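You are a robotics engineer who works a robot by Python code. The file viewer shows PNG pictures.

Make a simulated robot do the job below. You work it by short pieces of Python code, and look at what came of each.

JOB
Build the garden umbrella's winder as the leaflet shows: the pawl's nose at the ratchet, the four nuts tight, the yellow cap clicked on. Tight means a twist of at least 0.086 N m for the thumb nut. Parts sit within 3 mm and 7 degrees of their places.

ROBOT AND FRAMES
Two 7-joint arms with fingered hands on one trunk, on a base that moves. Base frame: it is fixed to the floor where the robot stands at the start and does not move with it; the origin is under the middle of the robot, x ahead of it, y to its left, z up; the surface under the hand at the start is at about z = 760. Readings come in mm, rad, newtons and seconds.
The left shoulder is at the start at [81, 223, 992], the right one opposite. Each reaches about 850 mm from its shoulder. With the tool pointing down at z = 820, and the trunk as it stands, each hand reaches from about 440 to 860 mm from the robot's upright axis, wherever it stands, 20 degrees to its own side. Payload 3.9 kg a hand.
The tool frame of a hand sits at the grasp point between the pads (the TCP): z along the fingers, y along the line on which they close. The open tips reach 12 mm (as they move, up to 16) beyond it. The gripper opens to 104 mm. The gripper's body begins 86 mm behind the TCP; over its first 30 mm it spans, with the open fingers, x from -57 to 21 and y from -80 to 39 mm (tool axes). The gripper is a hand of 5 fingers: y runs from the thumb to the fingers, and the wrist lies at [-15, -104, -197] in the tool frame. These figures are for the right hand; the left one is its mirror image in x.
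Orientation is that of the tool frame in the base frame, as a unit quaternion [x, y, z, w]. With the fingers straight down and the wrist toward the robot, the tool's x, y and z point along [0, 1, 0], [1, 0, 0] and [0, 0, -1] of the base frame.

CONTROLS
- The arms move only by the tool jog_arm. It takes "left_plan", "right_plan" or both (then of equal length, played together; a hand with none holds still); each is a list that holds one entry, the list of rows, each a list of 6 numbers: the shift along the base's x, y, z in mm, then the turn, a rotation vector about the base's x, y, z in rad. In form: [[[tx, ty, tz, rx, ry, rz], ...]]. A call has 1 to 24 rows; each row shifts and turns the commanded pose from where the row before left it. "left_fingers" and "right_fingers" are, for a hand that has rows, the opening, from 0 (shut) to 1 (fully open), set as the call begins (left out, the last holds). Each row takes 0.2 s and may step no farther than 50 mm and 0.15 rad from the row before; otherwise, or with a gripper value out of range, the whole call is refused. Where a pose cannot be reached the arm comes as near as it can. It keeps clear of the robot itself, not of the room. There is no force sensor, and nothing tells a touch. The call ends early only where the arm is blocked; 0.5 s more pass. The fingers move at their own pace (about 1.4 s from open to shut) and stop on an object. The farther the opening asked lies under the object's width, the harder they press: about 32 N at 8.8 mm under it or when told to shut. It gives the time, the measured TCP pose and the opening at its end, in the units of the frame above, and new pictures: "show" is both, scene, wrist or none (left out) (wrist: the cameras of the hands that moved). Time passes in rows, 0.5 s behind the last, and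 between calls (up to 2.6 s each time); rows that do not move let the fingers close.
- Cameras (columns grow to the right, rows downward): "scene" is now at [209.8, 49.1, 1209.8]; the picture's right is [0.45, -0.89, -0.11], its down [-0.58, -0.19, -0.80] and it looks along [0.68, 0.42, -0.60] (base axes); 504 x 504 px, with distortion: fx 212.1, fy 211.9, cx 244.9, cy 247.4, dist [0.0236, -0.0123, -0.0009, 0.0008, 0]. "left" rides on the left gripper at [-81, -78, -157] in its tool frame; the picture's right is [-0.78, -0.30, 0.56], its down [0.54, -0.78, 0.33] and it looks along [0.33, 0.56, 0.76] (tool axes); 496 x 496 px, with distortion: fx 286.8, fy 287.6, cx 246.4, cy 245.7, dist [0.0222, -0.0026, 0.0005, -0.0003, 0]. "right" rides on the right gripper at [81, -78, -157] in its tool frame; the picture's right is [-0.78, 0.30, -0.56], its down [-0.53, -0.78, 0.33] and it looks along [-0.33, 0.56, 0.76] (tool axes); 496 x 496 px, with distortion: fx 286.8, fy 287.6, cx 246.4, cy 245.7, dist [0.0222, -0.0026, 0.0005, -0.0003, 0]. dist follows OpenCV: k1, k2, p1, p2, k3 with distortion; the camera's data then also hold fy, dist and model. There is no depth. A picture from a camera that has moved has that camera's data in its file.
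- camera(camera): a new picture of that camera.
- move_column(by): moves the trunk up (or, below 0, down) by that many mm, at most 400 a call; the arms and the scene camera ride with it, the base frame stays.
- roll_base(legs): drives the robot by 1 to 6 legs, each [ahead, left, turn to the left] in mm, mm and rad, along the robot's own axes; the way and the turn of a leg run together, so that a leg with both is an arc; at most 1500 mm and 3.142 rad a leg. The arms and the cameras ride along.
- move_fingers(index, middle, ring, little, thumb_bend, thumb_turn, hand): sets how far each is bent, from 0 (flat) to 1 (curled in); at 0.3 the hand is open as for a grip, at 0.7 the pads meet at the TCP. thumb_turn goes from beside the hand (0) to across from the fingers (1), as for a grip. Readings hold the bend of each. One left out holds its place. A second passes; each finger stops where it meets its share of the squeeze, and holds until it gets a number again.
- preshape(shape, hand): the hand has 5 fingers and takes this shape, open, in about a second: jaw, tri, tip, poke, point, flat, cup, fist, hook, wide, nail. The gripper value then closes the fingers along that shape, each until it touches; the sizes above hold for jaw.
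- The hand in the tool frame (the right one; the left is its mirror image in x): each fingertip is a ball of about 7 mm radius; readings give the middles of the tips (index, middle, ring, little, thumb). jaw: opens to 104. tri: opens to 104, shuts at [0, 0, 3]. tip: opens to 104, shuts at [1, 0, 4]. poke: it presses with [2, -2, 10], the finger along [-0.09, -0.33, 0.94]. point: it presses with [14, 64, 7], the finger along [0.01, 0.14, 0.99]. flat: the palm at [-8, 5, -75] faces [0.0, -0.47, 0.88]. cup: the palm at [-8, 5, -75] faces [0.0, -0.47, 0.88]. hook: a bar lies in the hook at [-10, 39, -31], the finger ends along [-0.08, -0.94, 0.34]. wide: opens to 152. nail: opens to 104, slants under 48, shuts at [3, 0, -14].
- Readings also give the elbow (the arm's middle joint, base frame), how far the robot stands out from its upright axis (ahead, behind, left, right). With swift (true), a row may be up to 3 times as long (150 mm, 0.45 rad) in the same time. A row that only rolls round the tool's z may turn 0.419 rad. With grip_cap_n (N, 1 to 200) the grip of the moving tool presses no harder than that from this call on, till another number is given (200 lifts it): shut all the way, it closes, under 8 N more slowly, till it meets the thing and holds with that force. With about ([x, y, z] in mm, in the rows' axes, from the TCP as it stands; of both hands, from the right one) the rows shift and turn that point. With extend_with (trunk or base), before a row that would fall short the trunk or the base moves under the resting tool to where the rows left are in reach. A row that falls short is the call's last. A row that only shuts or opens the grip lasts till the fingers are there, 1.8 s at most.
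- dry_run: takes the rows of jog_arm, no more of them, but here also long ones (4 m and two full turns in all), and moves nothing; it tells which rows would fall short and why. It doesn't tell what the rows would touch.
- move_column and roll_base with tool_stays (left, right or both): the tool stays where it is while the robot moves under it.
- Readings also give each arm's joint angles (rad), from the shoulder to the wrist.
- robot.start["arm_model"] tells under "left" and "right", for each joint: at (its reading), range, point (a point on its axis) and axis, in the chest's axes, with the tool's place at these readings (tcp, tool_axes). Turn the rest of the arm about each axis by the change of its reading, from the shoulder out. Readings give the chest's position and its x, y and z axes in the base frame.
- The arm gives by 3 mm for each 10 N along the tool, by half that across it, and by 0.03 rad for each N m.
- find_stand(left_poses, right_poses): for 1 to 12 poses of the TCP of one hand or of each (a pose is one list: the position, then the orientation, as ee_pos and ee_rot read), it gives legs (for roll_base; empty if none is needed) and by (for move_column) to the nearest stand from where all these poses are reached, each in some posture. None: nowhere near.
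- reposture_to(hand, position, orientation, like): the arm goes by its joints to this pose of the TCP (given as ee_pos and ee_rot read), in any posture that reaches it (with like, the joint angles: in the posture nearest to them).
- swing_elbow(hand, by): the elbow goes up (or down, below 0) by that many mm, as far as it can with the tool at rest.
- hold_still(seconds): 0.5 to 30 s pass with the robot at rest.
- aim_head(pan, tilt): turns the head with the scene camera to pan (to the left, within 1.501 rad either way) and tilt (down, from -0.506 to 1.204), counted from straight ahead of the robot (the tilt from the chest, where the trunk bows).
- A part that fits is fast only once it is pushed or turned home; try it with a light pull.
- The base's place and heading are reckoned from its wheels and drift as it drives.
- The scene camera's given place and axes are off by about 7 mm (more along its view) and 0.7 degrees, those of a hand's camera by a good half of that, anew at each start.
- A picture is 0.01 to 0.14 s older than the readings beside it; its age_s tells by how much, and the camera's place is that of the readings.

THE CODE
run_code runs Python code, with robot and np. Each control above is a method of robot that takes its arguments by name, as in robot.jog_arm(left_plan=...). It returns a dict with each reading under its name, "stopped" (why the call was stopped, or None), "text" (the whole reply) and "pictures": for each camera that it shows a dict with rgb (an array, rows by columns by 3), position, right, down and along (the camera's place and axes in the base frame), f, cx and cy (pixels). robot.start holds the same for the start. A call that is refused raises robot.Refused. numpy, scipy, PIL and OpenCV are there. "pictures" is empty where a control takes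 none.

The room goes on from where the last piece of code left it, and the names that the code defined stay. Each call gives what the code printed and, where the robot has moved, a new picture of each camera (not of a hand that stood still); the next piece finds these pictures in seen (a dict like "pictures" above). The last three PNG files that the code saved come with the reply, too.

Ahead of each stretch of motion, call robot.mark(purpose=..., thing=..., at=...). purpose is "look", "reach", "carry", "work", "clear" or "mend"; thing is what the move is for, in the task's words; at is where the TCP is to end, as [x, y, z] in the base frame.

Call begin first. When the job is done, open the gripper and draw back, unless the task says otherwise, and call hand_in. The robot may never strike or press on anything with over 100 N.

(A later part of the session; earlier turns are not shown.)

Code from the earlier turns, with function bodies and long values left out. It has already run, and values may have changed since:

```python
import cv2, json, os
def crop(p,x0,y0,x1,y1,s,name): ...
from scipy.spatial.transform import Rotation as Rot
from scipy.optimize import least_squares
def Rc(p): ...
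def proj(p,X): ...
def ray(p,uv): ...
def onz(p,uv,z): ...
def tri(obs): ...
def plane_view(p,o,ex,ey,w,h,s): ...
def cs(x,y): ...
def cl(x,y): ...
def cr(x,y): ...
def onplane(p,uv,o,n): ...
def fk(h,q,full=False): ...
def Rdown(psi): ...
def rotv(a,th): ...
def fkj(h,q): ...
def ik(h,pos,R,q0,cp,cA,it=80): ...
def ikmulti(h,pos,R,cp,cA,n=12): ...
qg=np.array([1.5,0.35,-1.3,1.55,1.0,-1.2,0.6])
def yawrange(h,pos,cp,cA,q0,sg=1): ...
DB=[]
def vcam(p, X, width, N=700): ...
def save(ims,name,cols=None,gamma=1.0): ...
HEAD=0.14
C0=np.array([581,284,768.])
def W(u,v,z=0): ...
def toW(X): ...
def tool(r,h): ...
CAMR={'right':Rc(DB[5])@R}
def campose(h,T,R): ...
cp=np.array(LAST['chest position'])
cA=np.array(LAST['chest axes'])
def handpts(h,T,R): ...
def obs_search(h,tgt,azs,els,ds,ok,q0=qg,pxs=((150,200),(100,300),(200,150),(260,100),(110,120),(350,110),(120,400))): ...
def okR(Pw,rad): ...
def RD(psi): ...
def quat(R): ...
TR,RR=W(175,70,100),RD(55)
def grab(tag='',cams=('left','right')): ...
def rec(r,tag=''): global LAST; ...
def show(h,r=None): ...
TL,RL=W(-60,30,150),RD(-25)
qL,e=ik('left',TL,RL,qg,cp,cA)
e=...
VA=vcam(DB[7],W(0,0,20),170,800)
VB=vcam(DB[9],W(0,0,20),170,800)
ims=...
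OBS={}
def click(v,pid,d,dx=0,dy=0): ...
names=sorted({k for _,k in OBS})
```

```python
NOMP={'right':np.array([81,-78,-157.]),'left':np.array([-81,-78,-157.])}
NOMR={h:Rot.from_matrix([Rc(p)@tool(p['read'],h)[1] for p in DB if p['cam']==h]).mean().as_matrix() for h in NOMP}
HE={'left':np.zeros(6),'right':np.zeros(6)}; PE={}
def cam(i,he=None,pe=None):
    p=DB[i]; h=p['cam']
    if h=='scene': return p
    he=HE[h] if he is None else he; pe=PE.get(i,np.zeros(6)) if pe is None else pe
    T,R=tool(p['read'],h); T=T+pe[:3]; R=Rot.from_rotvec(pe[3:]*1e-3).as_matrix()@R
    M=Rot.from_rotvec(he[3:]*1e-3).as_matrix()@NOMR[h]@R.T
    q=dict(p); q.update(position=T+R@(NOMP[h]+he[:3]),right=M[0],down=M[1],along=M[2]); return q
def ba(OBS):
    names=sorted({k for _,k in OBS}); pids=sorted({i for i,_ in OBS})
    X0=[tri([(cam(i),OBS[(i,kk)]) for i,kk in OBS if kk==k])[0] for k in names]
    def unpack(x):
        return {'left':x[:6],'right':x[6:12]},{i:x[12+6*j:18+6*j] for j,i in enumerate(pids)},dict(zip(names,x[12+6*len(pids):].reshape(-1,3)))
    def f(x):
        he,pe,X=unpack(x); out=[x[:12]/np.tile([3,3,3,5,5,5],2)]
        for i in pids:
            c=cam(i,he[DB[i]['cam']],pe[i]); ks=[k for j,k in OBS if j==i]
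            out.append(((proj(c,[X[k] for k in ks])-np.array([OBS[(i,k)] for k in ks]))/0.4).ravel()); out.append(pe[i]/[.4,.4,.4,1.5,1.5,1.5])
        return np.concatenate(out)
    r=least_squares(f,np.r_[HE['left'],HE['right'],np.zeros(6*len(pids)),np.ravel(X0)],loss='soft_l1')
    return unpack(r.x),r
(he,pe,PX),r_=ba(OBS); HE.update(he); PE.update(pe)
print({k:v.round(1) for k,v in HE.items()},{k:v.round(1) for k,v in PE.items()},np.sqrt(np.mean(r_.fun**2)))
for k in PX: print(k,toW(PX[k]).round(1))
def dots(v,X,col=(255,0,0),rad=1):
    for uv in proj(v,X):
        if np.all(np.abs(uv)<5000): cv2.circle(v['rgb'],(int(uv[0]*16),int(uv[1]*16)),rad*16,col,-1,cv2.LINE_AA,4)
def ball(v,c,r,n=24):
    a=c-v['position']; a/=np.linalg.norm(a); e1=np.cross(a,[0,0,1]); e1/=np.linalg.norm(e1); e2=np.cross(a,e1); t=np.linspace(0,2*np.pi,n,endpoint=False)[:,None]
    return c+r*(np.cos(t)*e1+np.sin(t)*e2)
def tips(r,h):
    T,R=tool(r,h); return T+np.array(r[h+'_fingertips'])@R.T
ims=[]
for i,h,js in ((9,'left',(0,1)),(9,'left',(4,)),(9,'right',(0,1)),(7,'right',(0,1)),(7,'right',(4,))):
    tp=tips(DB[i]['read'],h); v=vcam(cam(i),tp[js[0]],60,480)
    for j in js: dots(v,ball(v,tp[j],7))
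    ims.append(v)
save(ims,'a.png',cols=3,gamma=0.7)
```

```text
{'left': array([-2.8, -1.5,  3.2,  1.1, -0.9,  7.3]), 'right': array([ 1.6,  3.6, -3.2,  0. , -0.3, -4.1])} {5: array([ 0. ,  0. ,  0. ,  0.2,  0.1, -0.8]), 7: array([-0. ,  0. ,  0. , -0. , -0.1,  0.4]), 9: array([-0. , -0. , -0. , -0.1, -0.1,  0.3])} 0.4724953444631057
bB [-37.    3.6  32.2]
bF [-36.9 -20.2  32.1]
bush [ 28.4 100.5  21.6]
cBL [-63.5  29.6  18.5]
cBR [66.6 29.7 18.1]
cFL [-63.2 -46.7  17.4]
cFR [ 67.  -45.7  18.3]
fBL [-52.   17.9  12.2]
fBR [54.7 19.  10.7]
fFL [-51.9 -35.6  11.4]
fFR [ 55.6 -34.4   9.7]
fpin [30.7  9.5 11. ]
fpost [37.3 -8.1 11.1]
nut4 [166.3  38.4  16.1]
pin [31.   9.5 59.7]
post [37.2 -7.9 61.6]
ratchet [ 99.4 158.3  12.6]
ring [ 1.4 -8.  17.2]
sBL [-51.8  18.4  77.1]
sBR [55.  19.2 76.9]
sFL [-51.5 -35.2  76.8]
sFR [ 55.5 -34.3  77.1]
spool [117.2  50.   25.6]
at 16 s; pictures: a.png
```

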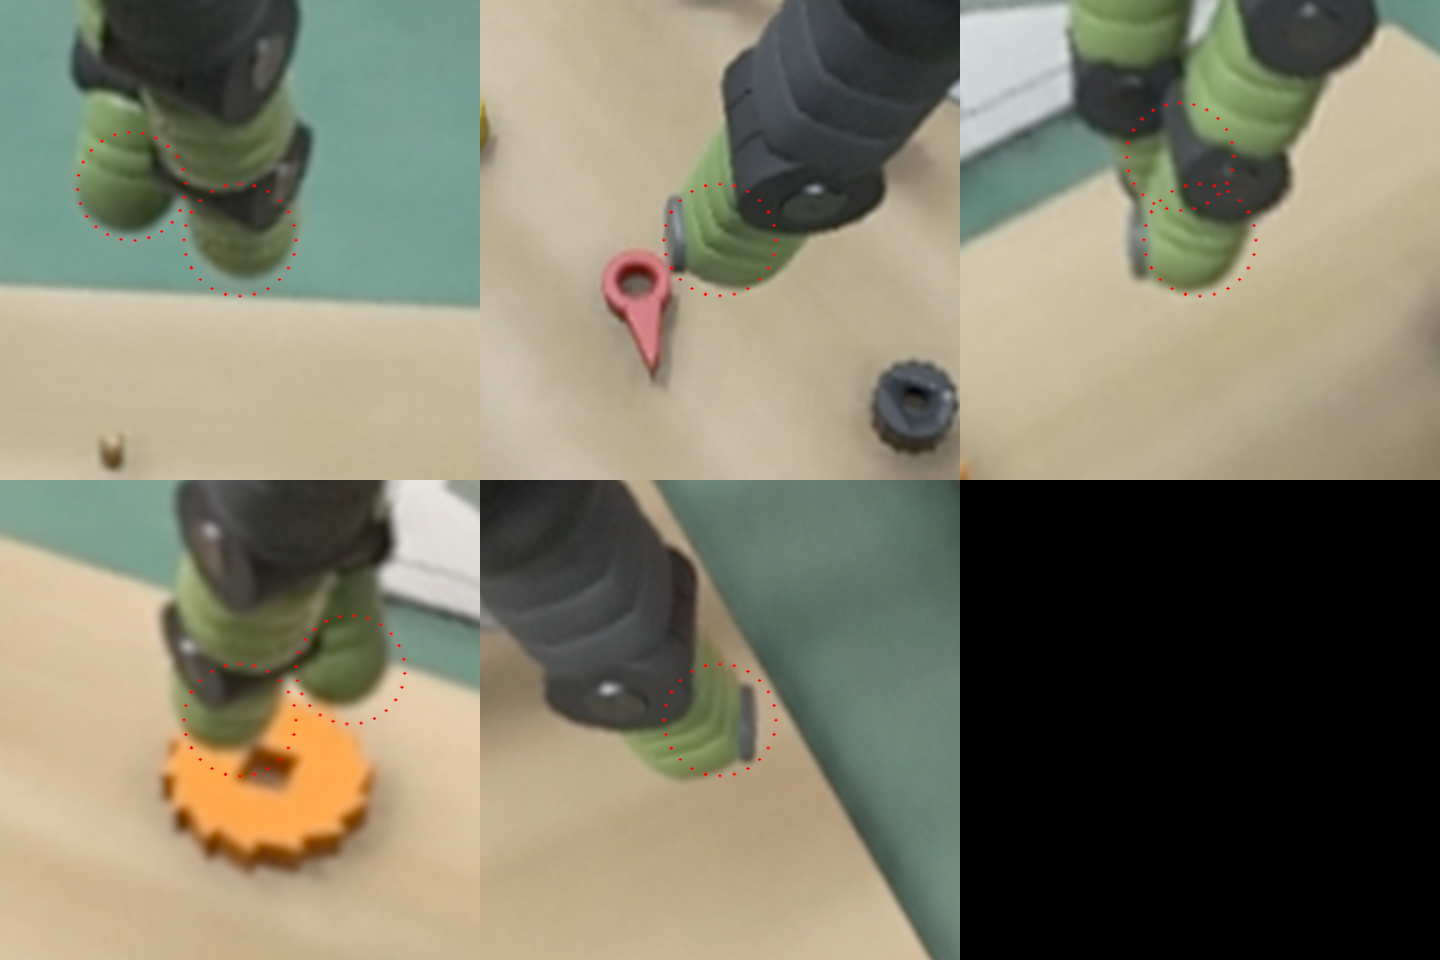

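```python
from scipy.ndimage import map_coordinates, gaussian_filter1d
TOBS={}
def tclick(v,pid,h,j,uv):
    r_=ray(v,uv)[0]; TOBS[(pid,h,j)]=proj(cam(pid),v['position']+100*r_)[0]
tclick(ims[0],9,'left',0,(244,227)); tclick(ims[0],9,'left',1,(127,181)); tclick(ims[2],9,'right',0,(232,240))
tclick(ims[3],7,'right',0,(226,217)); tclick(ims[3],7,'right',1,(340,176))
TTH={(9,'left',4):proj(cam(9),ims[1]['position']+100*ray(ims[1],(255,232))[0])[0],(7,'right',4):proj(cam(7),ims[4]['position']+100*ray(ims[4],(210,243))[0])[0]}
SIG={}
def ba(OBS,verbose=True):
    names=sorted({k for _,k in OBS if sum(1 for _,kk in OBS if kk==k)>1}); O={a:b for a,b in OBS.items() if a[1] in names}
    pids=sorted({i for i,_ in O}|{i for i,_,_ in TOBS})
    X0=[tri([(cam(i),O[(i,kk)]) for i,kk in O if kk==k])[0] for k in names]
    KS={i:[k for j,k in O if j==i] for i in pids}
    def unpack(x):
        return {'left':x[:6],'right':x[6:12]},{i:x[12+6*j:18+6*j] for j,i in enumerate(pids)},dict(zip(names,x[12+6*len(pids):].reshape(-1,3)))
    def f(x):
        he,pe,X=unpack(x); out=[x[:12]/np.tile([2.5,2.5,2.5,4.5,4.5,4.5],2)]
        for i in pids:
            c=cam(i,he[DB[i]['cam']],pe[i]); ks=KS[i]
            if ks: out.append(((proj(c,[X[k] for k in ks])-np.array([O[(i,k)] for k in ks]))/np.array([SIG.get((i,k),0.35) for k in ks])[:,None]).ravel())
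            out.append(pe[i]/[.4,.4,.4,1.5,1.5,1.5])
            for (ii,h,j),uv in TOBS.items():
                if ii==i:
                    c2=cam(i,he[DB[i]['cam']],np.zeros(6)) if h==DB[i]['cam'] else c
                    out.append((proj(c2,tips(DB[i]['read'],h)[j])[0]-uv)/1.0)
        return np.concatenate(out)
    r=least_squares(f,np.r_[HE['left'],HE['right'],np.ravel([PE.get(i,np.zeros(6)) for i in pids]),np.ravel(X0)],loss='soft_l1',max_nfev=30)
    he,pe,X=unpack(r.x); HE.update(he); PE.update(pe); PX.update(X)
    if verbose:
        sd=np.sqrt(np.diag(np.linalg.inv(r.jac.T@r.jac)))
        print({k:v.round(1) for k,v in HE.items()},'sd',sd[:12].round(1),'rms',np.sqrt(np.mean(r.fun**2)).round(2))
    return r
r_=ba(OBS)
for k in PX: print(k,toW(PX[k]).round(1))
for (i,h,j),uv in list(TOBS.items())+list(TTH.items()): print(i,h,j,(proj(cam(i),tips(DB[i]['read'],h)[j])[0]-uv).round(1))
print(PE)
```

```text
{'left': array([-3.7, -2.8,  3.5,  0.5, -0.5,  8.7]), 'right': array([ 1.5,  1.1, -2.3, -1.6, -1.2, -3.5])} sd [1.1 1.3 1.3 3.3 3.1 4.3 1.1 1.2 1.4 3.1 2.7 4.1] rms 0.57
bB [-36.5   2.6  30.2]
bF [-36.4 -21.3  30. ]
bush [ 29.2 100.2  19.6]
cBL [-63.2  28.8  16.5]
cBR [67.6 29.1 16. ]
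cFL [-62.9 -48.   15.3]
cFR [ 68.1 -46.8  16. ]
fBL [-51.6  17.1  10.1]
fBR [55.7 18.3  8.6]
fFL [-51.5 -36.8   9.2]
fFR [ 56.7 -35.4   7.5]
fpin [31.6  8.6  8.8]
fpost [38.2 -9.1  8.9]
nut4 [168.   37.9  14.1]
pin [31.8  8.7 57.7]
post [38.1 -8.8 59.6]
ratchet [100.5 158.4  10.7]
ring [ 2.1 -9.  15.1]
sBL [-51.5  17.4  75.4]
sBR [56.  18.4 75. ]
sFL [-51.1 -36.5  75. ]
sFR [ 56.6 -35.4  75.2]
spool [118.6  49.5  23.5]
9 left 0 [-0.3  1.1]
9 left 1 [-0.5 -0.9]
9 right 0 [-0.6 -0.6]
7 right 0 [-0.9  1.3]
7 right 1 [-0.   0.1]
9 left 4 [-0.5  2. ]
7 right 4 [0.9 3.4]
{5: array([ 0.15319592,  0.06520796,  0.1590083 ,  0.23529171, -0.26096073,
       -1.06868917]), 7: array([ 0.03367825,  0.02381962,  0.03303578, -0.01042831, -0.09076681,
        0.64853504]), 9: array([-0.08930454, -0.10633499, -0.09106863, -0.17433577, -0.16326797,
        0.3280299 ])}
at 16 s; pictures: none, as the robot has not moved
```

```python
def circ(c,r,a0=0,a1=360,n=None,ref=0.,axis=None):
    n=n or max(8,int(abs(a1-a0)/360*max(24,min(72,r*5)))); t=np.radians(np.linspace(a0,a1,n))+ref
    P=r*np.c_[np.cos(t),np.sin(t),np.zeros(n)]
    if axis is not None: P=P@Rot.align_vectors([axis],[[0,0,1]])[0].as_matrix().T
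    return np.asarray(c,float)+P
def seg(a,b,n=8,m=0.08): return np.asarray(a,float)+np.linspace(m,1-m,n)[:,None]*(np.asarray(b,float)-a)
def azto(c,cpos): return np.arctan2(cpos[1]-c[1],cpos[0]-c[0])
def sides(a,b,r,cpos,n=8,which=(1,-1)):
    a=np.asarray(a,float); b=np.asarray(b,float); ax=(b-a)/np.linalg.norm(b-a); d=cpos-a; d=d-ax*(d@ax); L=np.linalg.norm(d); d/=L; e=np.cross(ax,d); s=min(r/L,0.99)
    return [seg(a+r*(sg*e*np.sqrt(1-s*s)+d*s),b+r*(sg*e*np.sqrt(1-s*s)+d*s),n) for sg in which]
def curves_px(c,curves):
    U=[];Nn=[]
    for P in curves:
        uv=proj(c,P); t=np.gradient(uv,axis=0); t/=np.linalg.norm(t,axis=1)[:,None]+1e-9
        U.append(uv); Nn.append(np.c_[-t[:,1],t[:,0]])
    return np.vstack(U),np.vstack(Nn)
def find_edges(c,uv,n,rng_=2.0,thr=5):
    im=c['rgb'].astype(float); s=np.arange(-rng_-1,rng_+1.01,0.1); t=np.c_[n[:,1],-n[:,0]]
    prof=0
    for o in (-0.6,0,0.6):
        q=uv[:,None,:]+s[None,:,None]*n[:,None,:]+o*t[:,None,:]
        prof=prof+np.stack([map_coordinates(im[...,k],[q[...,1],q[...,0]],order=3,mode='nearest') for k in range(3)],-1)/3
    g=np.linalg.norm(gaussian_filter1d(prof,4,axis=1,order=1)/0.1,axis=2)/np.sqrt(3)
    pk=np.zeros_like(g,bool); pk[:,1:-1]=(g[:,1:-1]>=g[:,2:])&(g[:,1:-1]>g[:,:-2]); pk&=(np.abs(s)<=rng_)[None]
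    sc=np.where(pk,g*np.exp(-0.5*(s/(0.7*rng_))**2)[None],0); j=sc.argmax(1); ar=np.arange(len(j)); st=np.where(sc[ar,j]>0,g[ar,j],0)
    inside=(uv.min(1)>2)&(uv.max(1)<im.shape[0]-3)
    return uv+s[j][:,None]*n,np.where((st>thr)&inside,np.minimum(1,st/20),0)
def efit(pids,model,p0,free,rngs=(3,2,1.5,1.2),prior=None,mask=None,name='a.png',view=None,width=50,N=450,gamma=0.75,draw=True,cols=None):
    p=dict(p0); cs_=[cam(i) if not isinstance(i,dict) else i for i in pids]
    for rg in rngs:
        E=[]
        for c in cs_:
            uv,n=curves_px(c,model(p,c)); e,w=find_edges(c,uv,n,rg)
            if mask: w=w*mask(c,e)
            E.append((e,n,w))
        def f(x):
            q=dict(p); q.update(zip(free,x)); out=[]
            for c,(e,n,w) in zip(cs_,E): out.append(w*((proj(c,np.vstack(model(q,c)))-e)*n).sum(1)/0.25)
            for k,(m,s) in (prior or {}).items(): out.append([(q[k]-m)/s])
            return np.concatenate(out)
        if not free: break
        r=least_squares(f,[p[k] for k in free],loss='cauchy',x_scale=1.0); p.update(zip(free,r.x))
    if free:
        sd=np.sqrt(np.diag(np.linalg.pinv(r.jac.T@r.jac)))
        print(' '.join('%s=%.2f(%.2f)'%(k,p[k],s) for k,s in zip(free,sd)),'| med res px %.2f'%(0.25*np.median(np.abs(r.fun[r.fun!=0]))))
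    vs=[]
    if draw:
        for c,(e,n,w) in zip(cs_,E):
            P=np.vstack(model(p,c)); v=vcam(c,(P.min(0)+P.max(0))/2 if view is None else view,width,N); v['rgb']=(255*(v['rgb']/255.)**gamma).astype(np.uint8)
            dots(v,P[w>0]); dots(v,P[w==0],(0,0,255)); vs.append(v)
        if name: save(vs,name,cols)
    return p,vs
def m_tube(p,c):
    o=W(p['u'],p['v'],p['z']); b=o-[0,0,p['h']]; a=azto(o,c['position'])
    L=[circ(o,p['r'],100,260,ref=a,n=16)]+sides(b,o,p['r'],c['position'],6)+[circ(b,p['r'],-75,75,ref=a,n=14)]
    if p.get('ri'): L.append(circ(o,p['ri'],n=24))
    if p.get('near',1): L.append(circ(o,p['r'],-70,70,ref=a,n=12))
    return L
def m_ring(p,c):
    o=W(p['u'],p['v'],p['z']); return [circ(o,p['r'],n=48),circ(o,p['ri'],n=40)]
pb,v1=efit([7,9],m_tube,dict(u=29.2,v=100.2,z=19.6,h=15,r=8.7,ri=5.5),['u','v','z','h','r','ri'],name=None,width=40)
pr,v2=efit([7,9],m_ring,dict(u=2.1,v=-9,z=15.1,r=12.5,ri=9.5),['u','v','z','r','ri'],name=None,width=40)
pbF,v3=efit([7,9],m_tube,dict(u=-36.4,v=-21.3,z=30,h=21,r=6,ri=3.3),['u','v','z','h','r','ri'],name=None,width=40)
save(v1+v2+v3,'a.png',cols=3)
```

```text
u=28.95(0.06) v=100.19(0.08) z=19.40(0.17) h=15.25(0.24) r=8.73(0.05) ri=5.60(0.09) | med res px 0.11
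u=2.10(0.05) v=-9.19(0.05) z=16.28(0.12) r=12.35(0.04) ri=9.82(0.05) | med res px 0.12
u=-36.58(0.07) v=-21.55(0.03) z=30.20(0.11) h=20.42(0.17) r=5.85(0.04) ri=3.56(0.04) | med res px 0.12
at 16 s; pictures: a.png
```

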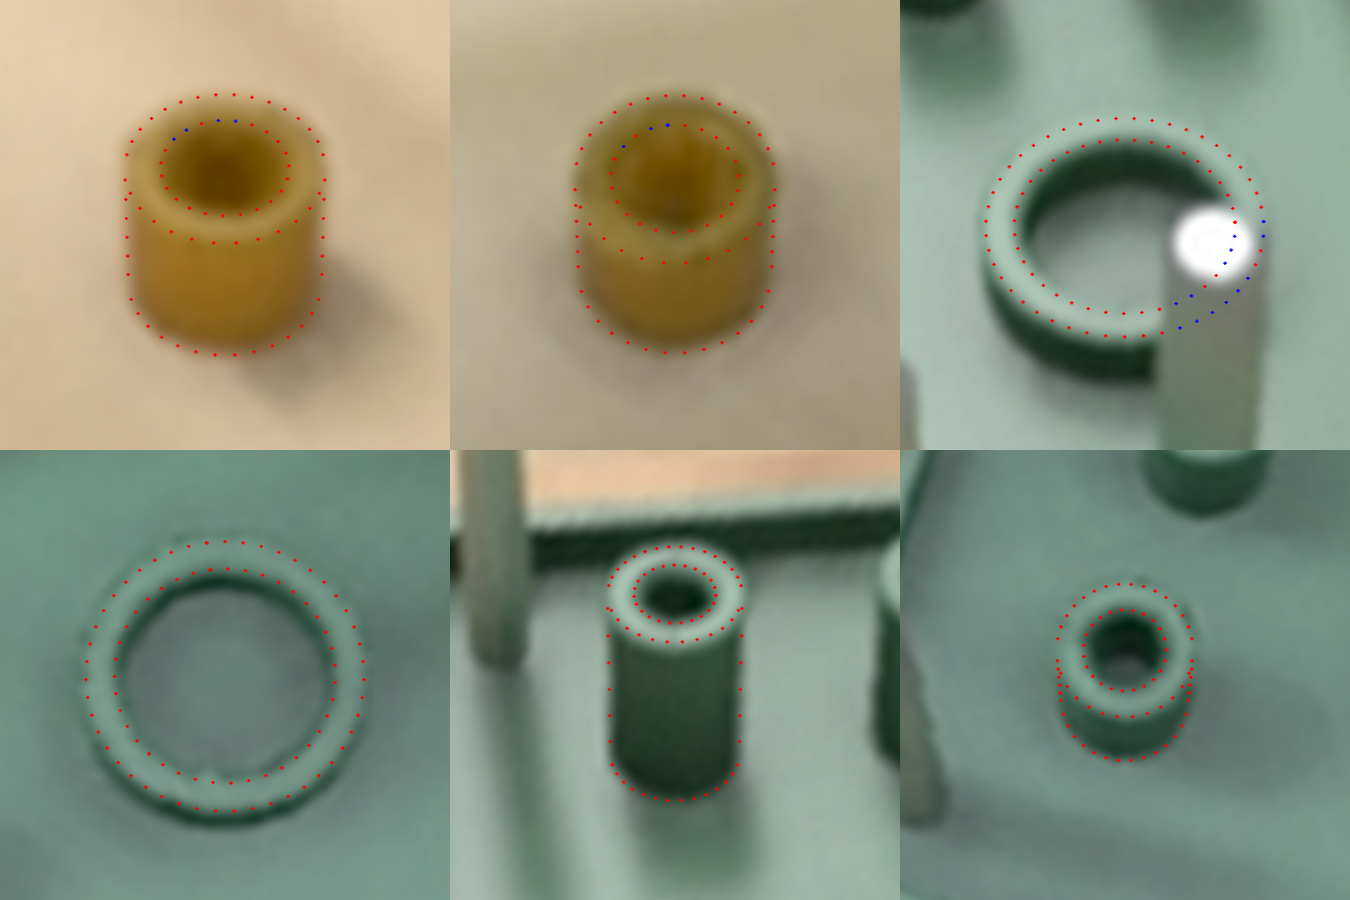

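```python
CMD={'left':(TL.copy(),RL.copy()),'right':(TR.copy(),RR.copy())}
LOG=[]
def path_rows(h,pts,step=40,rstep=0.13,ease=True,n=None,round_=0):
    # pts: list of (pos,R or None); one flowing path through them
    T,R=CMD[h]; Ps=[T]; Rs=[R]
    for p_,r_ in pts: Ps.append(np.array(p_,float)); Rs.append(Rs[-1] if r_ is None else r_)
    cost=[max(np.linalg.norm(Ps[i+1]-Ps[i])/(step[i] if hasattr(step,'__len__') else step),np.linalg.norm(Rot.from_matrix(Rs[i+1]@Rs[i].T).as_rotvec())/rstep,1e-6) for i in range(len(pts))]
    rows=[]; cur=(T,R)
    for i,c in enumerate(cost):
        k=int(np.ceil(c-1e-6)) or 1; s=np.linspace(0,1,k+1)[1:]
        rv=Rot.from_matrix(Rs[i+1]@Rs[i].T).as_rotvec()
        for a in s:
            P=Ps[i]+a*(Ps[i+1]-Ps[i]); Q=Rot.from_rotvec(a*rv).as_matrix()@Rs[i]
            rows.append([float(x) for x in np.r_[P-cur[0],Rot.from_matrix(Q@cur[1].T).as_rotvec()]]); cur=(P,Q)
    return rows,cur
def go(left=None,right=None,lf=None,rf=None,step=40,rstep=0.13,pad=0,showp='none',tag='',cap=None,quiet=False,dry=False,delay=None):
    plans={};ends={}
    for h,pts in (('left',left),('right',right)):
        if pts is not None:
            st=step[h] if isinstance(step,dict) else step
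            rows,end=path_rows(h,pts,st,rstep) if pts else ([],CMD[h])
            plans[h]=[[0.]*6]*((delay or {}).get(h,0))+rows; ends[h]=end
    n=max(max(len(v) for v in plans.values())+pad,1)
    for h in plans: plans[h]=plans[h]+[[0.]*6]*(n-len(plans[h]))
    if dry:
        print(n,'rows',robot.dry_run(**{h+'_plan':[v[:24]] for h,v in plans.items()})['text']); return
    for k in range(0,n,24):
        kw={h+'_plan':[v[k:k+24]] for h,v in plans.items()}
        if lf is not None and k==0: kw['left_fingers']=float(lf)
        if rf is not None and k==0: kw['right_fingers']=float(rf)
        if cap is not None: kw['grip_cap_n']=cap
        if showp!='none' and k+24>=n: kw['show']=showp
        r=rec(robot.jog_arm(**kw),tag)
        if r['stopped']: print('STOPPED',r['stopped']); print(r['text'][:400]); break
    for h in plans:
        CMD[h]=ends[h]; T,R=tool(r,h); LOG.append((h,CMD[h],r))
        if not quiet: show(h,r); print('   err(meas-cmd) uvz',(toW(T)-toW(CMD[h][0])).round(1),'rot mrad',(1e3*Rot.from_matrix(R@CMD[h][1].T).as_rotvec()).round(0),'tips',[r[h+'_fingertips'][j] for j in (0,1,4)])
    return r
def snap(*cams,tag=''):
    out=[]
    for c in cams: rec(robot.camera(camera=c),tag); out.append(len(DB)-1)
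    return out
robot.mark(purpose='reach',thing='the brass bush',at=W(29,100,20).round().tolist())
go(left=[(W(10,85,95),RD(-17)),(W(29,100.2,52),RD(-15))],lf=0.36,step=[40,25])
snap('left','right',tag='pre bush')
```

```text
left t 17.4 W [ 28.2 101.6  51.1] psi -15.2 tilt 0.2 w 37.9 q [1.7, 0.15, -1.262, 1.178, 0.915, -1.293, 0.731] stopped None
   err(meas-cmd) uvz [-0.8  1.4 -0.9] rot mrad [-0. -3. -3.] tips [[-8.4, 23.4, 3.6], [8.4, 25.8, 3.0], [0.3, -25.0, 2.4]]
pic 11 left pre bush
pic 12 right pre bush
at 18 s; pictures: scene, left
```

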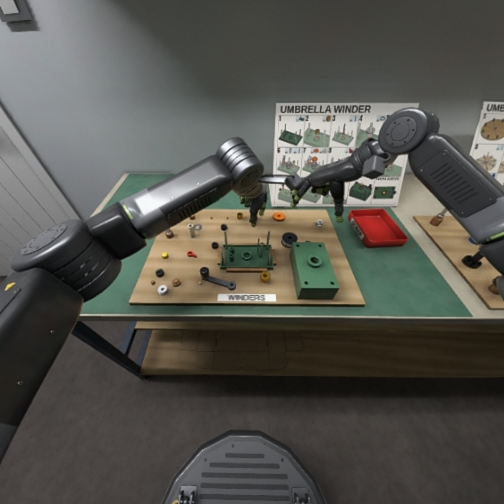

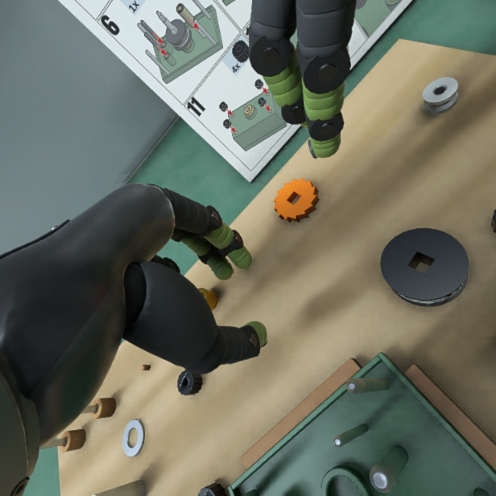

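```python
r12=DB[12]['read']; print(toW(tool(r12,'right')[0]),toW(tool(DB[7]['read'],'right')[0]))
tp=tips(r12,'left')
v1=vcam(cam(12),W(29,100,45),110,700); v2=vcam(cam(11),W(29,100,45),110,700)
for v in (v1,v2):
    for j in (0,1,4): dots(v,ball(v,tp[j],6.5))
    dots(v,np.vstack(m_tube(pb,v)),(0,0,255))
save([v1,v2],'a.png',gamma=0.7)
v3=vcam(cam(11),W(30,10,30),130,700); dots(v3,np.array([PX[k] for k in PX]),rad=2)
v4=vcam(cam(11),W(120,110,10),200,700); dots(v4,np.array([PX[k] for k in PX]),rad=2)
save([v3,v4],'b.png',gamma=0.7)
save(DB[12],'c.png')
```

```text
[174.79141634  70.09486982 100.9       ] [174.49435154  70.13673276  99.3       ]
at 18 s; pictures: a.png, b.png, c.png
```

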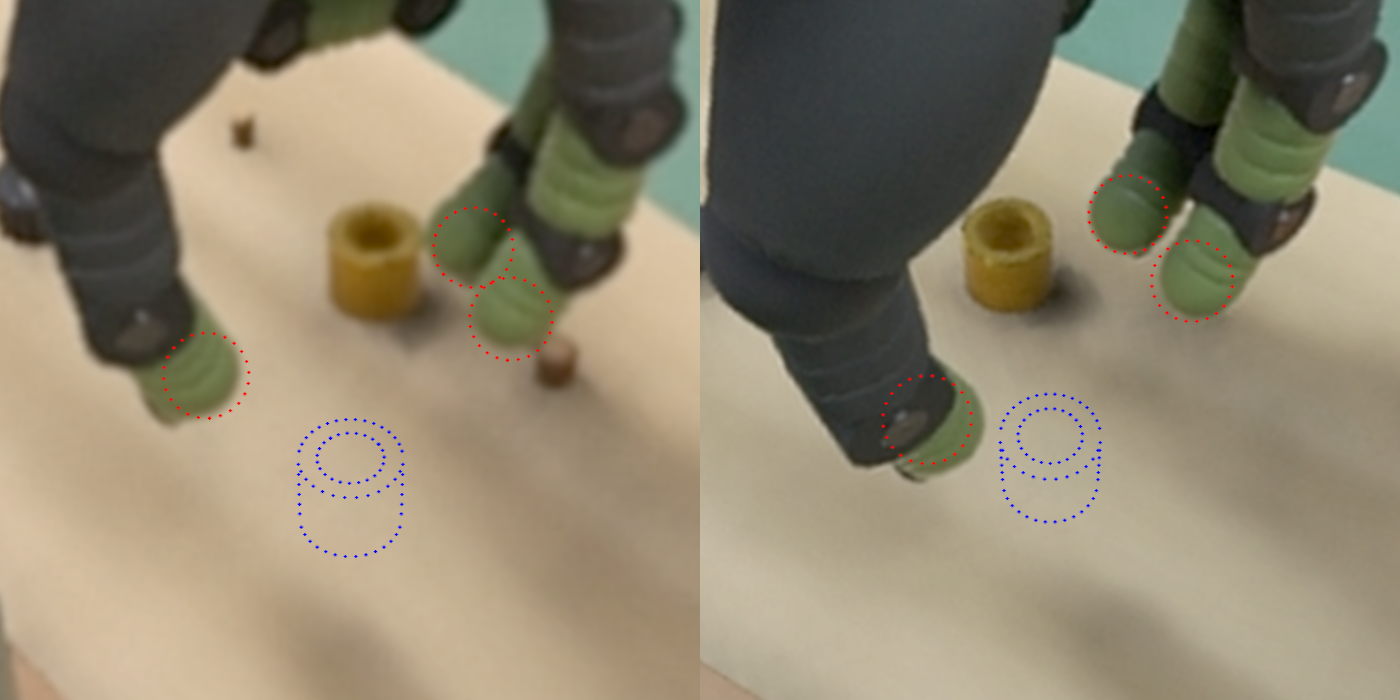

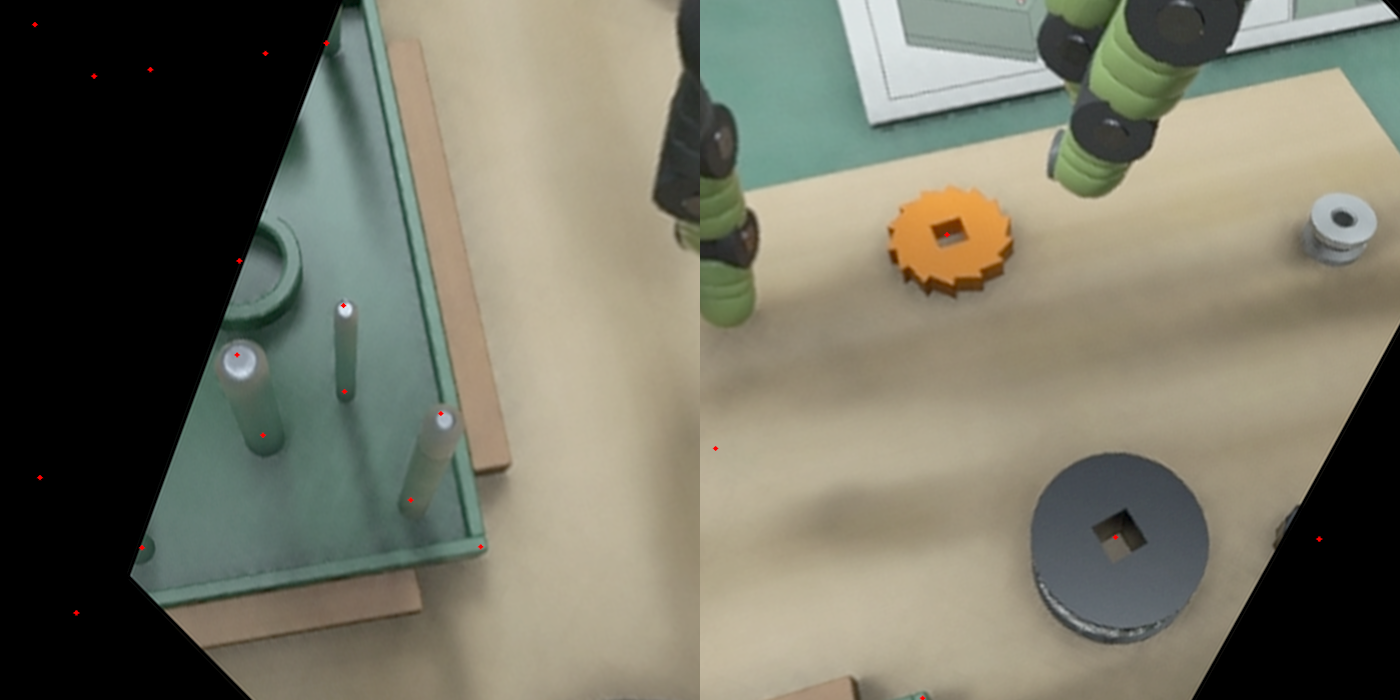

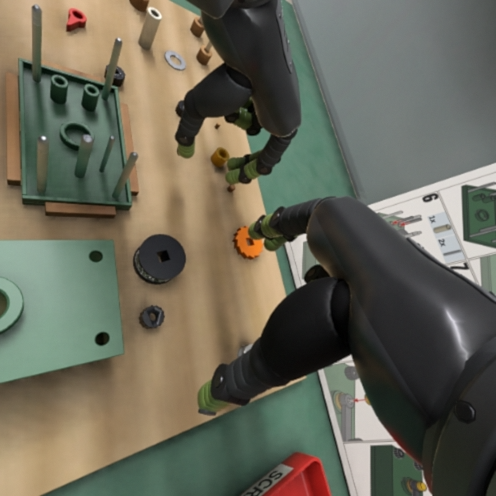

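```python
def vclick(v,pid,uv): return proj(cam(pid),v['position']+100*ray(v,uv)[0])[0]
def clickc(v,pid,d,dx=0,dy=0):
    for k,uv in d.items(): OBS[(pid,k)]=vclick(v,pid,(uv[0]-dx,uv[1]-dy))
clickc(v1,12,dict(bush2=(374,233))); clickc(v2,11,dict(bush2=(308,229)))
clickc(v3,11,dict(post=(239,362),pin=(345,309),sBR=(444,420),cBR=(487,550),fpost=(265,440),fpin=(345,394)))
clickc(v4,11,dict(ratchet=(250,231),spool=(419,535)))
tclick(v1,12,'left',0,(508,307)); tclick(v1,12,'left',1,(464,242)); tclick(v2,11,'left',0,(499,278)); tclick(v2,11,'left',1,(428,214)); tclick(v4,11,'right',0,(391,164))
# carry points of picture 7 into picture 12 by local image shift
def track(i,j,keys,win=7):
    a=cv2.cvtColor(DB[i]['rgb'],cv2.COLOR_RGB2GRAY); b=cv2.cvtColor(DB[j]['rgb'],cv2.COLOR_RGB2GRAY)
    p0=np.float32([OBS[(i,k)] for k in keys]); p1,st,er=cv2.calcOpticalFlowPyrLK(a,b,p0,None,winSize=(2*win+1,)*2,maxLevel=1)
    return {k:(p1[n].astype(float),float(er[n])) for n,k in enumerate(keys) if st[n]}
tk=track(7,12,['sFL','sBL','sFR','sBR','bF','bB','ring','cFL','cBL','cBR','cFR','spool','nut4','ratchet','pin'])
for k,(uv,e) in tk.items(): OBS[(12,k)]=uv
print({k:((uv-OBS[(7,k)]).round(1).tolist(),round(e,1)) for k,(uv,e) in tk.items()})
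r_=ba(OBS)
for k in ('bush','bush2','ring','sBL','sFR','ratchet','spool','fpost'): print(k,toW(PX[k]).round(1))
for (i,h,j),uv in TOBS.items(): print(i,h,j,(proj(cam(i),tips(DB[i]['read'],h)[j])[0]-uv).round(1))
print({k:v.round(1).tolist() for k,v in PE.items()})
b2=toW(PX['bush2'])
pb,vs=efit([11,12],m_tube,dict(u=b2[0],v=b2[1],z=b2[2],h=15.2,r=8.7,ri=5.6),['u','v','z','h','r','ri'],width=50)
```

```text
{'sFL': ([-0.5, -2.6], 17.4), 'sBL': ([-0.5, -1.5], 7.2), 'sFR': ([-29.2, -55.2], 46.2), 'sBR': ([0.5, -4.5], 17.8), 'bF': ([-0.4, -1.4], 18.7), 'bB': ([-0.4, -1.4], 13.3), 'ring': ([22.0, -6.9], 40.5), 'cFL': ([-1.4, -3.1], 35.1), 'cBL': ([-0.1, -0.7], 11.7), 'cBR': ([0.2, -1.4], 18.6), 'cFR': ([-0.7, -2.5], 28.4), 'spool': ([-0.4, -2.1], 9.6), 'nut4': ([-0.3, -2.0], 7.5), 'ratchet': ([-0.8, -0.7], 20.9), 'pin': ([-1.3, -2.3], 20.7)}
{'left': array([-3. , -3.4,  3.3, -1. , -1.8, 10.8]), 'right': array([ 1.4,  0.9, -2. , -2.2, -2.3, -1. ])} sd [0.8 0.8 0.9 2.9 2.9 3.5 1.  1.  1.3 2.9 2.7 3.2] rms 11.53
bush [29.2 99.9 20.5]
bush2 [  1.1 129.4  29.4]
ring [ 2.3 -9.  16.4]
sBL [-51.3  17.1  75.7]
sFR [ 56.1 -35.9  77.2]
ratchet [100.7 158.2  11.6]
spool [118.5  49.2  24.8]
fpost [38.5 -9.1  9.5]
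9 left 0 [-0.   0.9]
9 left 1 [-0.2 -1.1]
9 right 0 [-0.3 -0.1]
7 right 0 [-1.2  2. ]
7 right 1 [-0.4  0.8]
12 left 0 [-0.4 -0.2]
12 left 1 [ 1.  -0.2]
11 left 0 [1.  0.5]
11 left 1 [ 1.  -1.1]
11 right 0 [-0.6 -0.3]
{5: [0.2, 0.2, 0.2, 0.3, -0.4, -1.0], 7: [-0.2, 0.4, 0.9, -0.2, 0.5, -0.1], 9: [0.0, -0.4, -0.1, -0.3, -0.8, 0.6], 11: [-0.1, 0.7, 0.1, -0.2, 0.4, -0.2], 12: [0.5, -0.9, -1.7, -0.0, -0.9, 1.0]}
u=1.70(0.30) v=127.90(0.40) z=32.27(0.53) h=15.99(0.22) r=8.39(0.07) ri=6.60(0.08) | med res px 0.24
at 18 s; pictures: a.png
```

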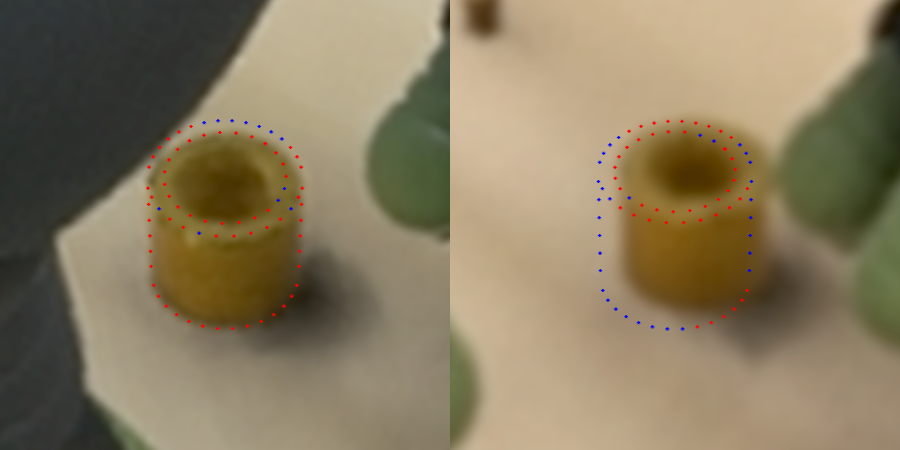

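```python
for k in ('sFR','ring','sBR','pin','cFL'): OBS.pop((12,k))
OBS.pop((12,'bush2')); OBS.pop((11,'bush2'))
r_=ba(OBS)
print({k:v.round(1).tolist() for k,v in PE.items()})
a,b=snap('left','right',tag='bush again')
vs=[vcam(cam(i),W(-8,135,15),70,450) for i in (11,12,a,b)]
save(vs,'a.png',cols=2,gamma=0.75)
print(DB[11]['age_s'],DB[12]['age_s'],DB[a]['position'],DB[11]['position'])
```

```text
{'left': array([-2.9, -3.3,  3.3, -0.6, -2.4, 11.5]), 'right': array([ 1.4,  0.8, -2. , -2.1, -2.5, -0.8])} sd [0.8 0.8 0.9 2.9 3.  3.4 1.  0.9 1.2 2.9 2.7 3.2] rms 0.7
{5: [0.2, 0.2, 0.2, 0.4, -0.5, -1.2], 7: [-0.1, 0.3, 0.8, 0.6, 0.9, 0.4], 9: [0.0, -0.4, -0.0, -0.3, -0.8, 0.4], 11: [-0.1, 0.6, 0.0, -0.2, 0.6, -0.1], 12: [0.2, -1.0, -0.8, -1.1, -1.4, 0.4]}
pic 13 left bush again
pic 14 right bush again
0.029 0.018 [598.8 200.9 975.7] [598.7 200.9 975.9]
at 18 s; pictures: a.png
```

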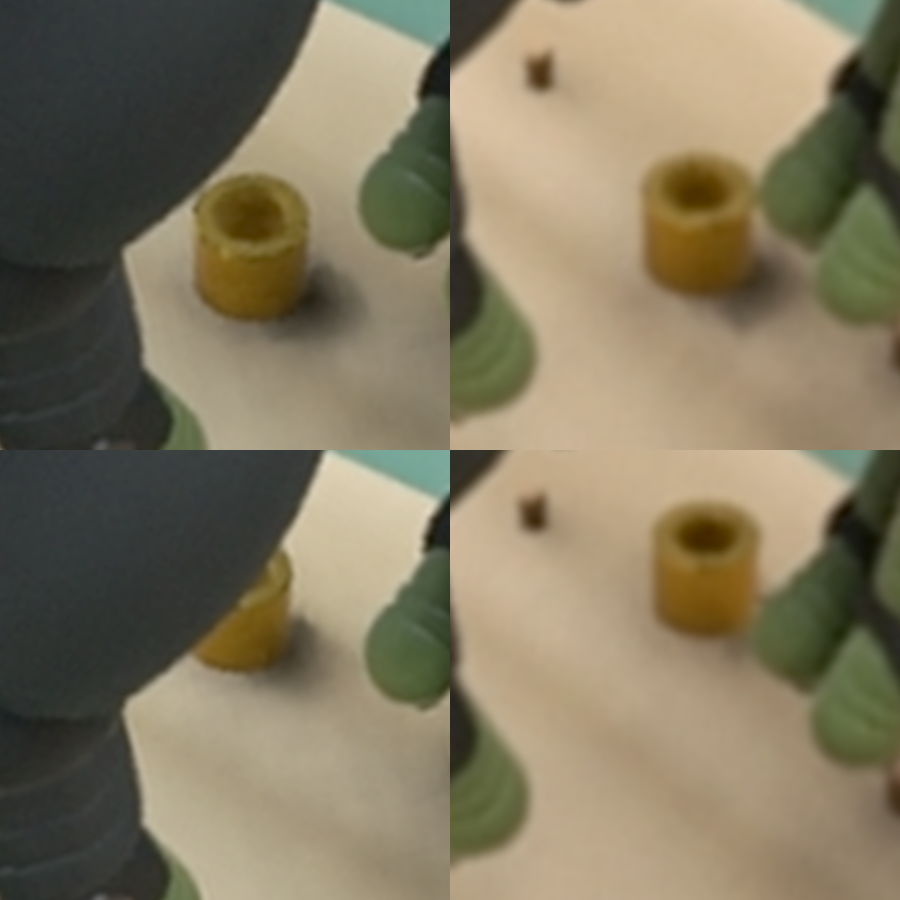

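```python
def relcam(j,i):
    # picture j was taken later at the same commanded pose as i: show how the given camera place changed
    print('cam shift',(DB[j]['position']-DB[i]['position']).round(1),(1e3*Rot.from_matrix(Rc(DB[j]).T@Rc(DB[i])).as_rotvec()).round(1))
relcam(13,11); relcam(14,12); relcam(12,7)
r=rec(robot.hold_still(seconds=0.5)); show('left'); show('right')
a,b=snap('left','right',tag='bush rest'); relcam(a,13); relcam(b,14)
X=toW(onz(cam(14),vclick(vs[3],14,(256,85)),C0[2]+20.3)[0]); print(X)
pb,_=efit([14],m_tube,dict(u=X[0],v=X[1],z=20.3,h=15.2,r=8.7,ri=5.6),['u','v'],name=None)
pb,vv=efit([b],m_tube,pb,['u','v'],name=None)
v=vcam(cam(a),W(pb['u'],pb['v'],12),50,450); dots(v,np.vstack(m_tube(pb,v))); save(vv+[v],'a.png')
save([DB[b],DB[a]],'b.png')
```

```text
cam shift [ 0.1  0.  -0.2] [-0.1 -0.3 -0.1]
cam shift [-0.2  1.8  1.8] [-0.6  1.6 -1.5]
cam shift [ 0.7 -2.6 -1.1] [ 2.7 -0.4  0.3]
left t 18.2 W [ 27.9 101.6  50.8] psi -15.2 tilt 0.3 w 37.4 q [1.7, 0.15, -1.262, 1.18, 0.915, -1.293, 0.733] stopped None
right t 18.2 W [174.9  70.2 100.6] psi 55.0 tilt 0.0 w 102.2 q [1.674, 0.63, -1.044, 1.278, 1.548, -1.344, -0.379] stopped None
pic 15 left bush rest
pic 16 right bush rest
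cam shift [0.  0.1 0.2] [-0.2 -0.1 -0.1]
cam shift [ 0.   0.  -0.1] [-0.1  0.2 -0. ]
[-25.34983735 157.28294005  20.3       ]
u=-25.56(0.11) v=157.40(0.10) | med res px 0.10
u=-27.17(0.12) v=159.39(0.11) | med res px 0.13
at 18 s; pictures: scene, a.png, b.png
```

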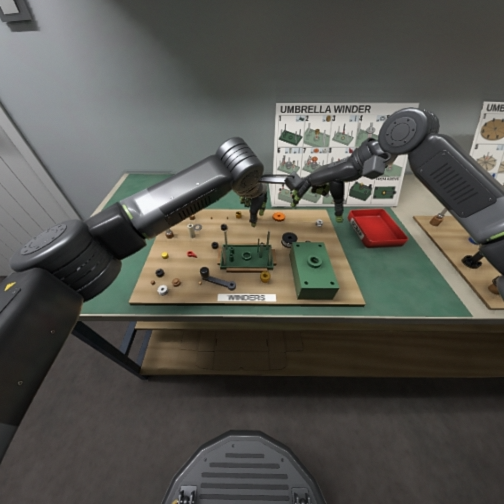

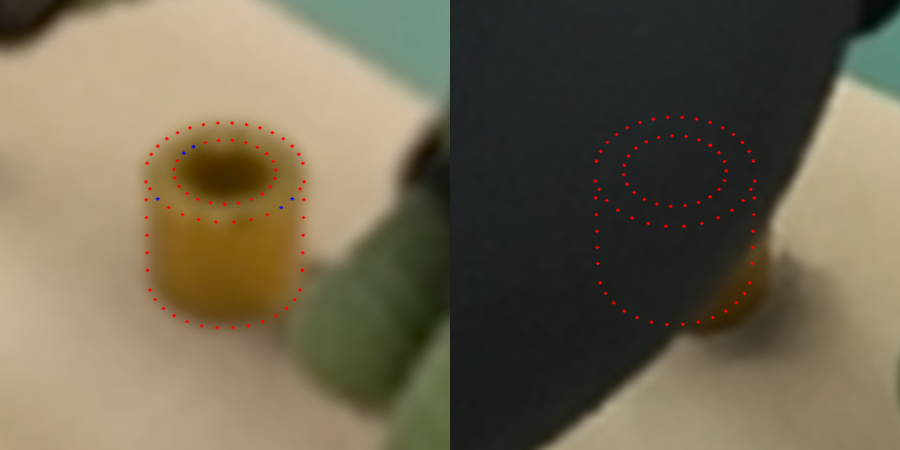

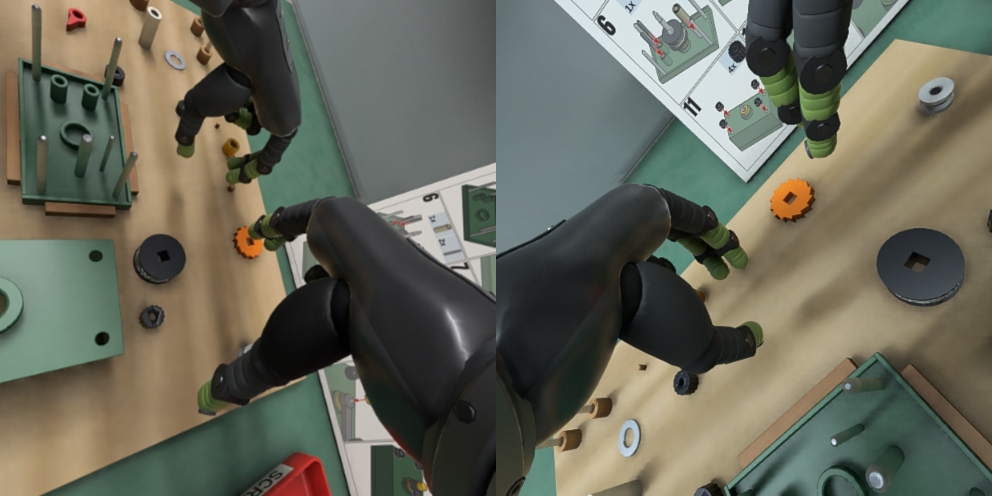

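```python
robot.mark(purpose='reach',thing='the brass bush',at=W(-26,158,20).round().tolist())
go(left=[(W(-25.5,157.5,40),RD(-15))],dry=True,step=25)
go(left=[(W(-25.5,157.5,40),RD(-15))],step=25,pad=1)
snap('left','right',tag='pre bush 2')
```

```text
4 rows every row is in reach
left fingertips at the last pose, as now bent (base frame): [[757.0, 320.0, 804.0], [760.0, 337.0, 804.0], [729.0, 357.0, 864.0], [729.0, 369.0, 870.0], [707.0, 335.0, 805.0]]
left t 19.7 W [-26.8 156.2  40. ] psi -15.0 tilt 0.0 w 37.4 q [1.707, 0.161, -1.246, 0.935, 0.991, -1.168, 0.504] stopped None
   err(meas-cmd) uvz [-1.3 -1.3  0. ] rot mrad [0. 0. 0.] tips [[-9.3, 24.5, 3.7], [8.7, 25.9, 3.6], [-0.1, -27.9, 2.8]]
pic 17 left pre bush 2
pic 18 right pre bush 2
at 20 s; pictures: scene, left
```

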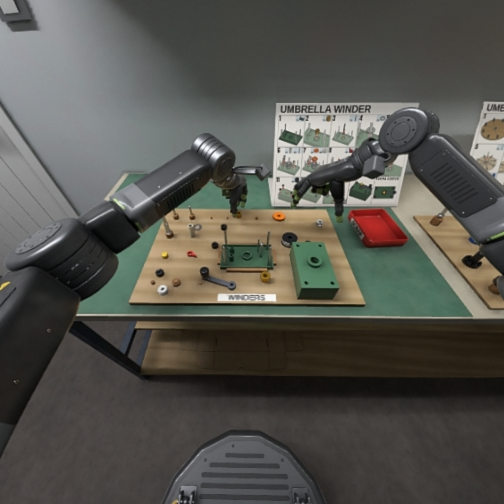

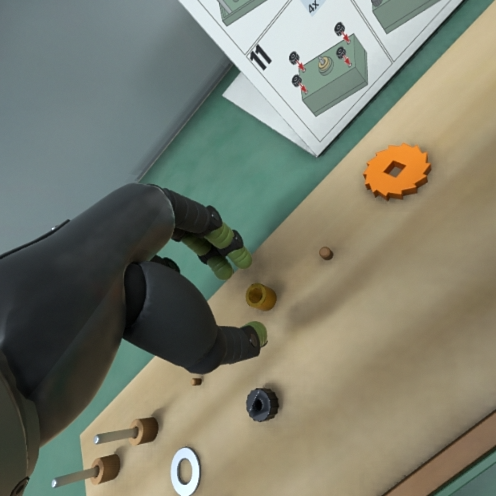

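```python
def intool(X,i,h=None):
    h=h or DB[i]['cam']; T,R=tool(DB[i]['read'],h); return (np.asarray(X)-T)@R
p17,v1=efit([17],m_tube,dict(pb,u=-25,v=157.5),['u','v'],name=None,rngs=(4,3,2,1.5))
p18,v2=efit([18],m_tube,pb,['u','v'],name=None)
pj,_=efit([17,18],m_tube,p17,['u','v','z','r','h'],name=None)
print(intool(W(p17['u'],p17['v'],p17['z']),17).round(1))
tp=tips(DB[17]['read'],'left'); vs=[]
for i in (17,18):
    v=vcam(cam(i),W(-26,157,30),90,450)
    for j in (0,1,4): dots(v,ball(v,tp[j],6.5))
    vs.append(v)
save(v1+v2+vs,'a.png',cols=2)
```

```text
u=-24.38(0.08) v=160.00(0.06) | med res px 0.25
u=-26.90(0.11) v=159.30(0.11) | med res px 0.18
u=-22.13(0.16) v=156.07(0.25) z=27.22(0.40) r=8.36(0.06) h=15.56(0.33) | med res px 0.29
[-1.3  4.3 19.7]
at 20 s; pictures: a.png
```

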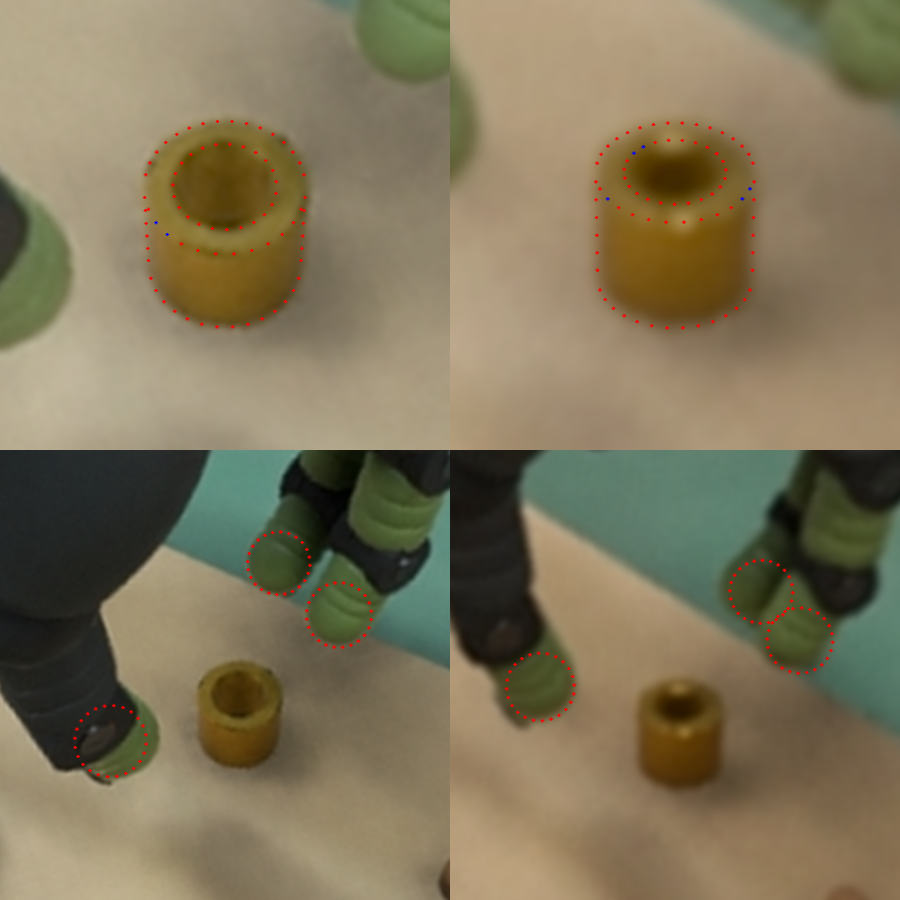

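```python
go(left=[(W(-24.5,160.1,19),None)],step=11)
go(left=[],lf=0,cap=15,pad=1)
snap('left','right',tag='bush gripped')
```

```text
left t 20.7 W [-25.1 159.9  17.5] psi -15.2 tilt 0.2 w 37.4 q [1.674, 0.147, -1.251, 0.906, 0.972, -1.129, 0.497] stopped None
   err(meas-cmd) uvz [-0.6 -0.2 -1.5] rot mrad [ 3. -0. -3.] tips [[-9.3, 24.5, 3.7], [8.7, 25.9, 3.6], [-0.1, -27.9, 2.8]]
left t 22.2 W [-25.4 160.1  17.8] psi -15.0 tilt 0.2 w 6.0 q [1.676, 0.147, -1.25, 0.906, 0.972, -1.129, 0.497] stopped None
   err(meas-cmd) uvz [-0.9  0.  -1.2] rot mrad [ 3. -0.  0.] tips [[-10.4, 8.0, 6.7], [8.2, 9.6, 4.0], [0.4, -15.8, 3.3]]
pic 19 left bush gripped
pic 20 right bush gripped
at 22 s; pictures: scene, left
```

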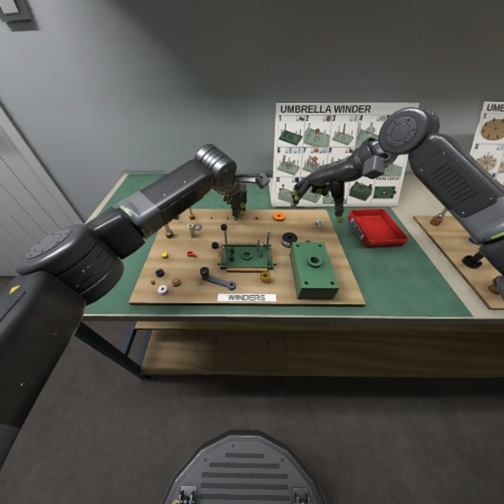

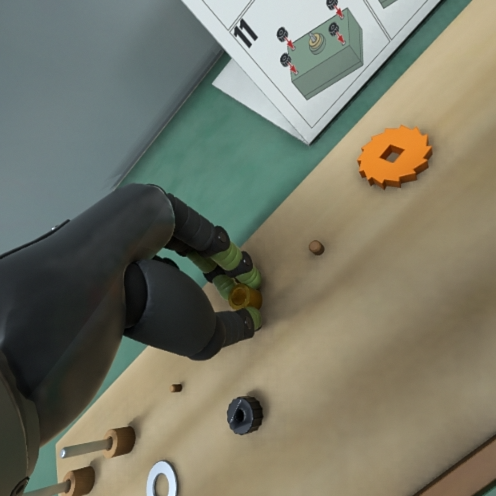

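```python
a,b=snap('left','right',tag='bush gripped rest')
pa,v1=efit([a],m_tube,dict(pb,u=-24.5,v=160),['u','v'],name=None,rngs=(4,3,2,1.5),width=60,N=600)
pb_,v2=efit([b],m_tube,pb,['u','v'],name=None,width=60,N=600)
print(intool(W(pa['u'],pa['v'],pa['z']),a).round(1),LAST['left_bend'])
save(v1+v2,'a.png')
```

```text
pic 21 left bush gripped rest
pic 22 right bush gripped rest
u=-25.65(0.07) v=158.64(0.10) | med res px 0.24
u=-28.29(0.14) v=158.21(0.21) | med res px 0.25
[-0.1 -1.5 -2.5] [0.66, 0.68, 0.96, 0.96, 0.65, 1.0]
at 22 s; pictures: a.png
```

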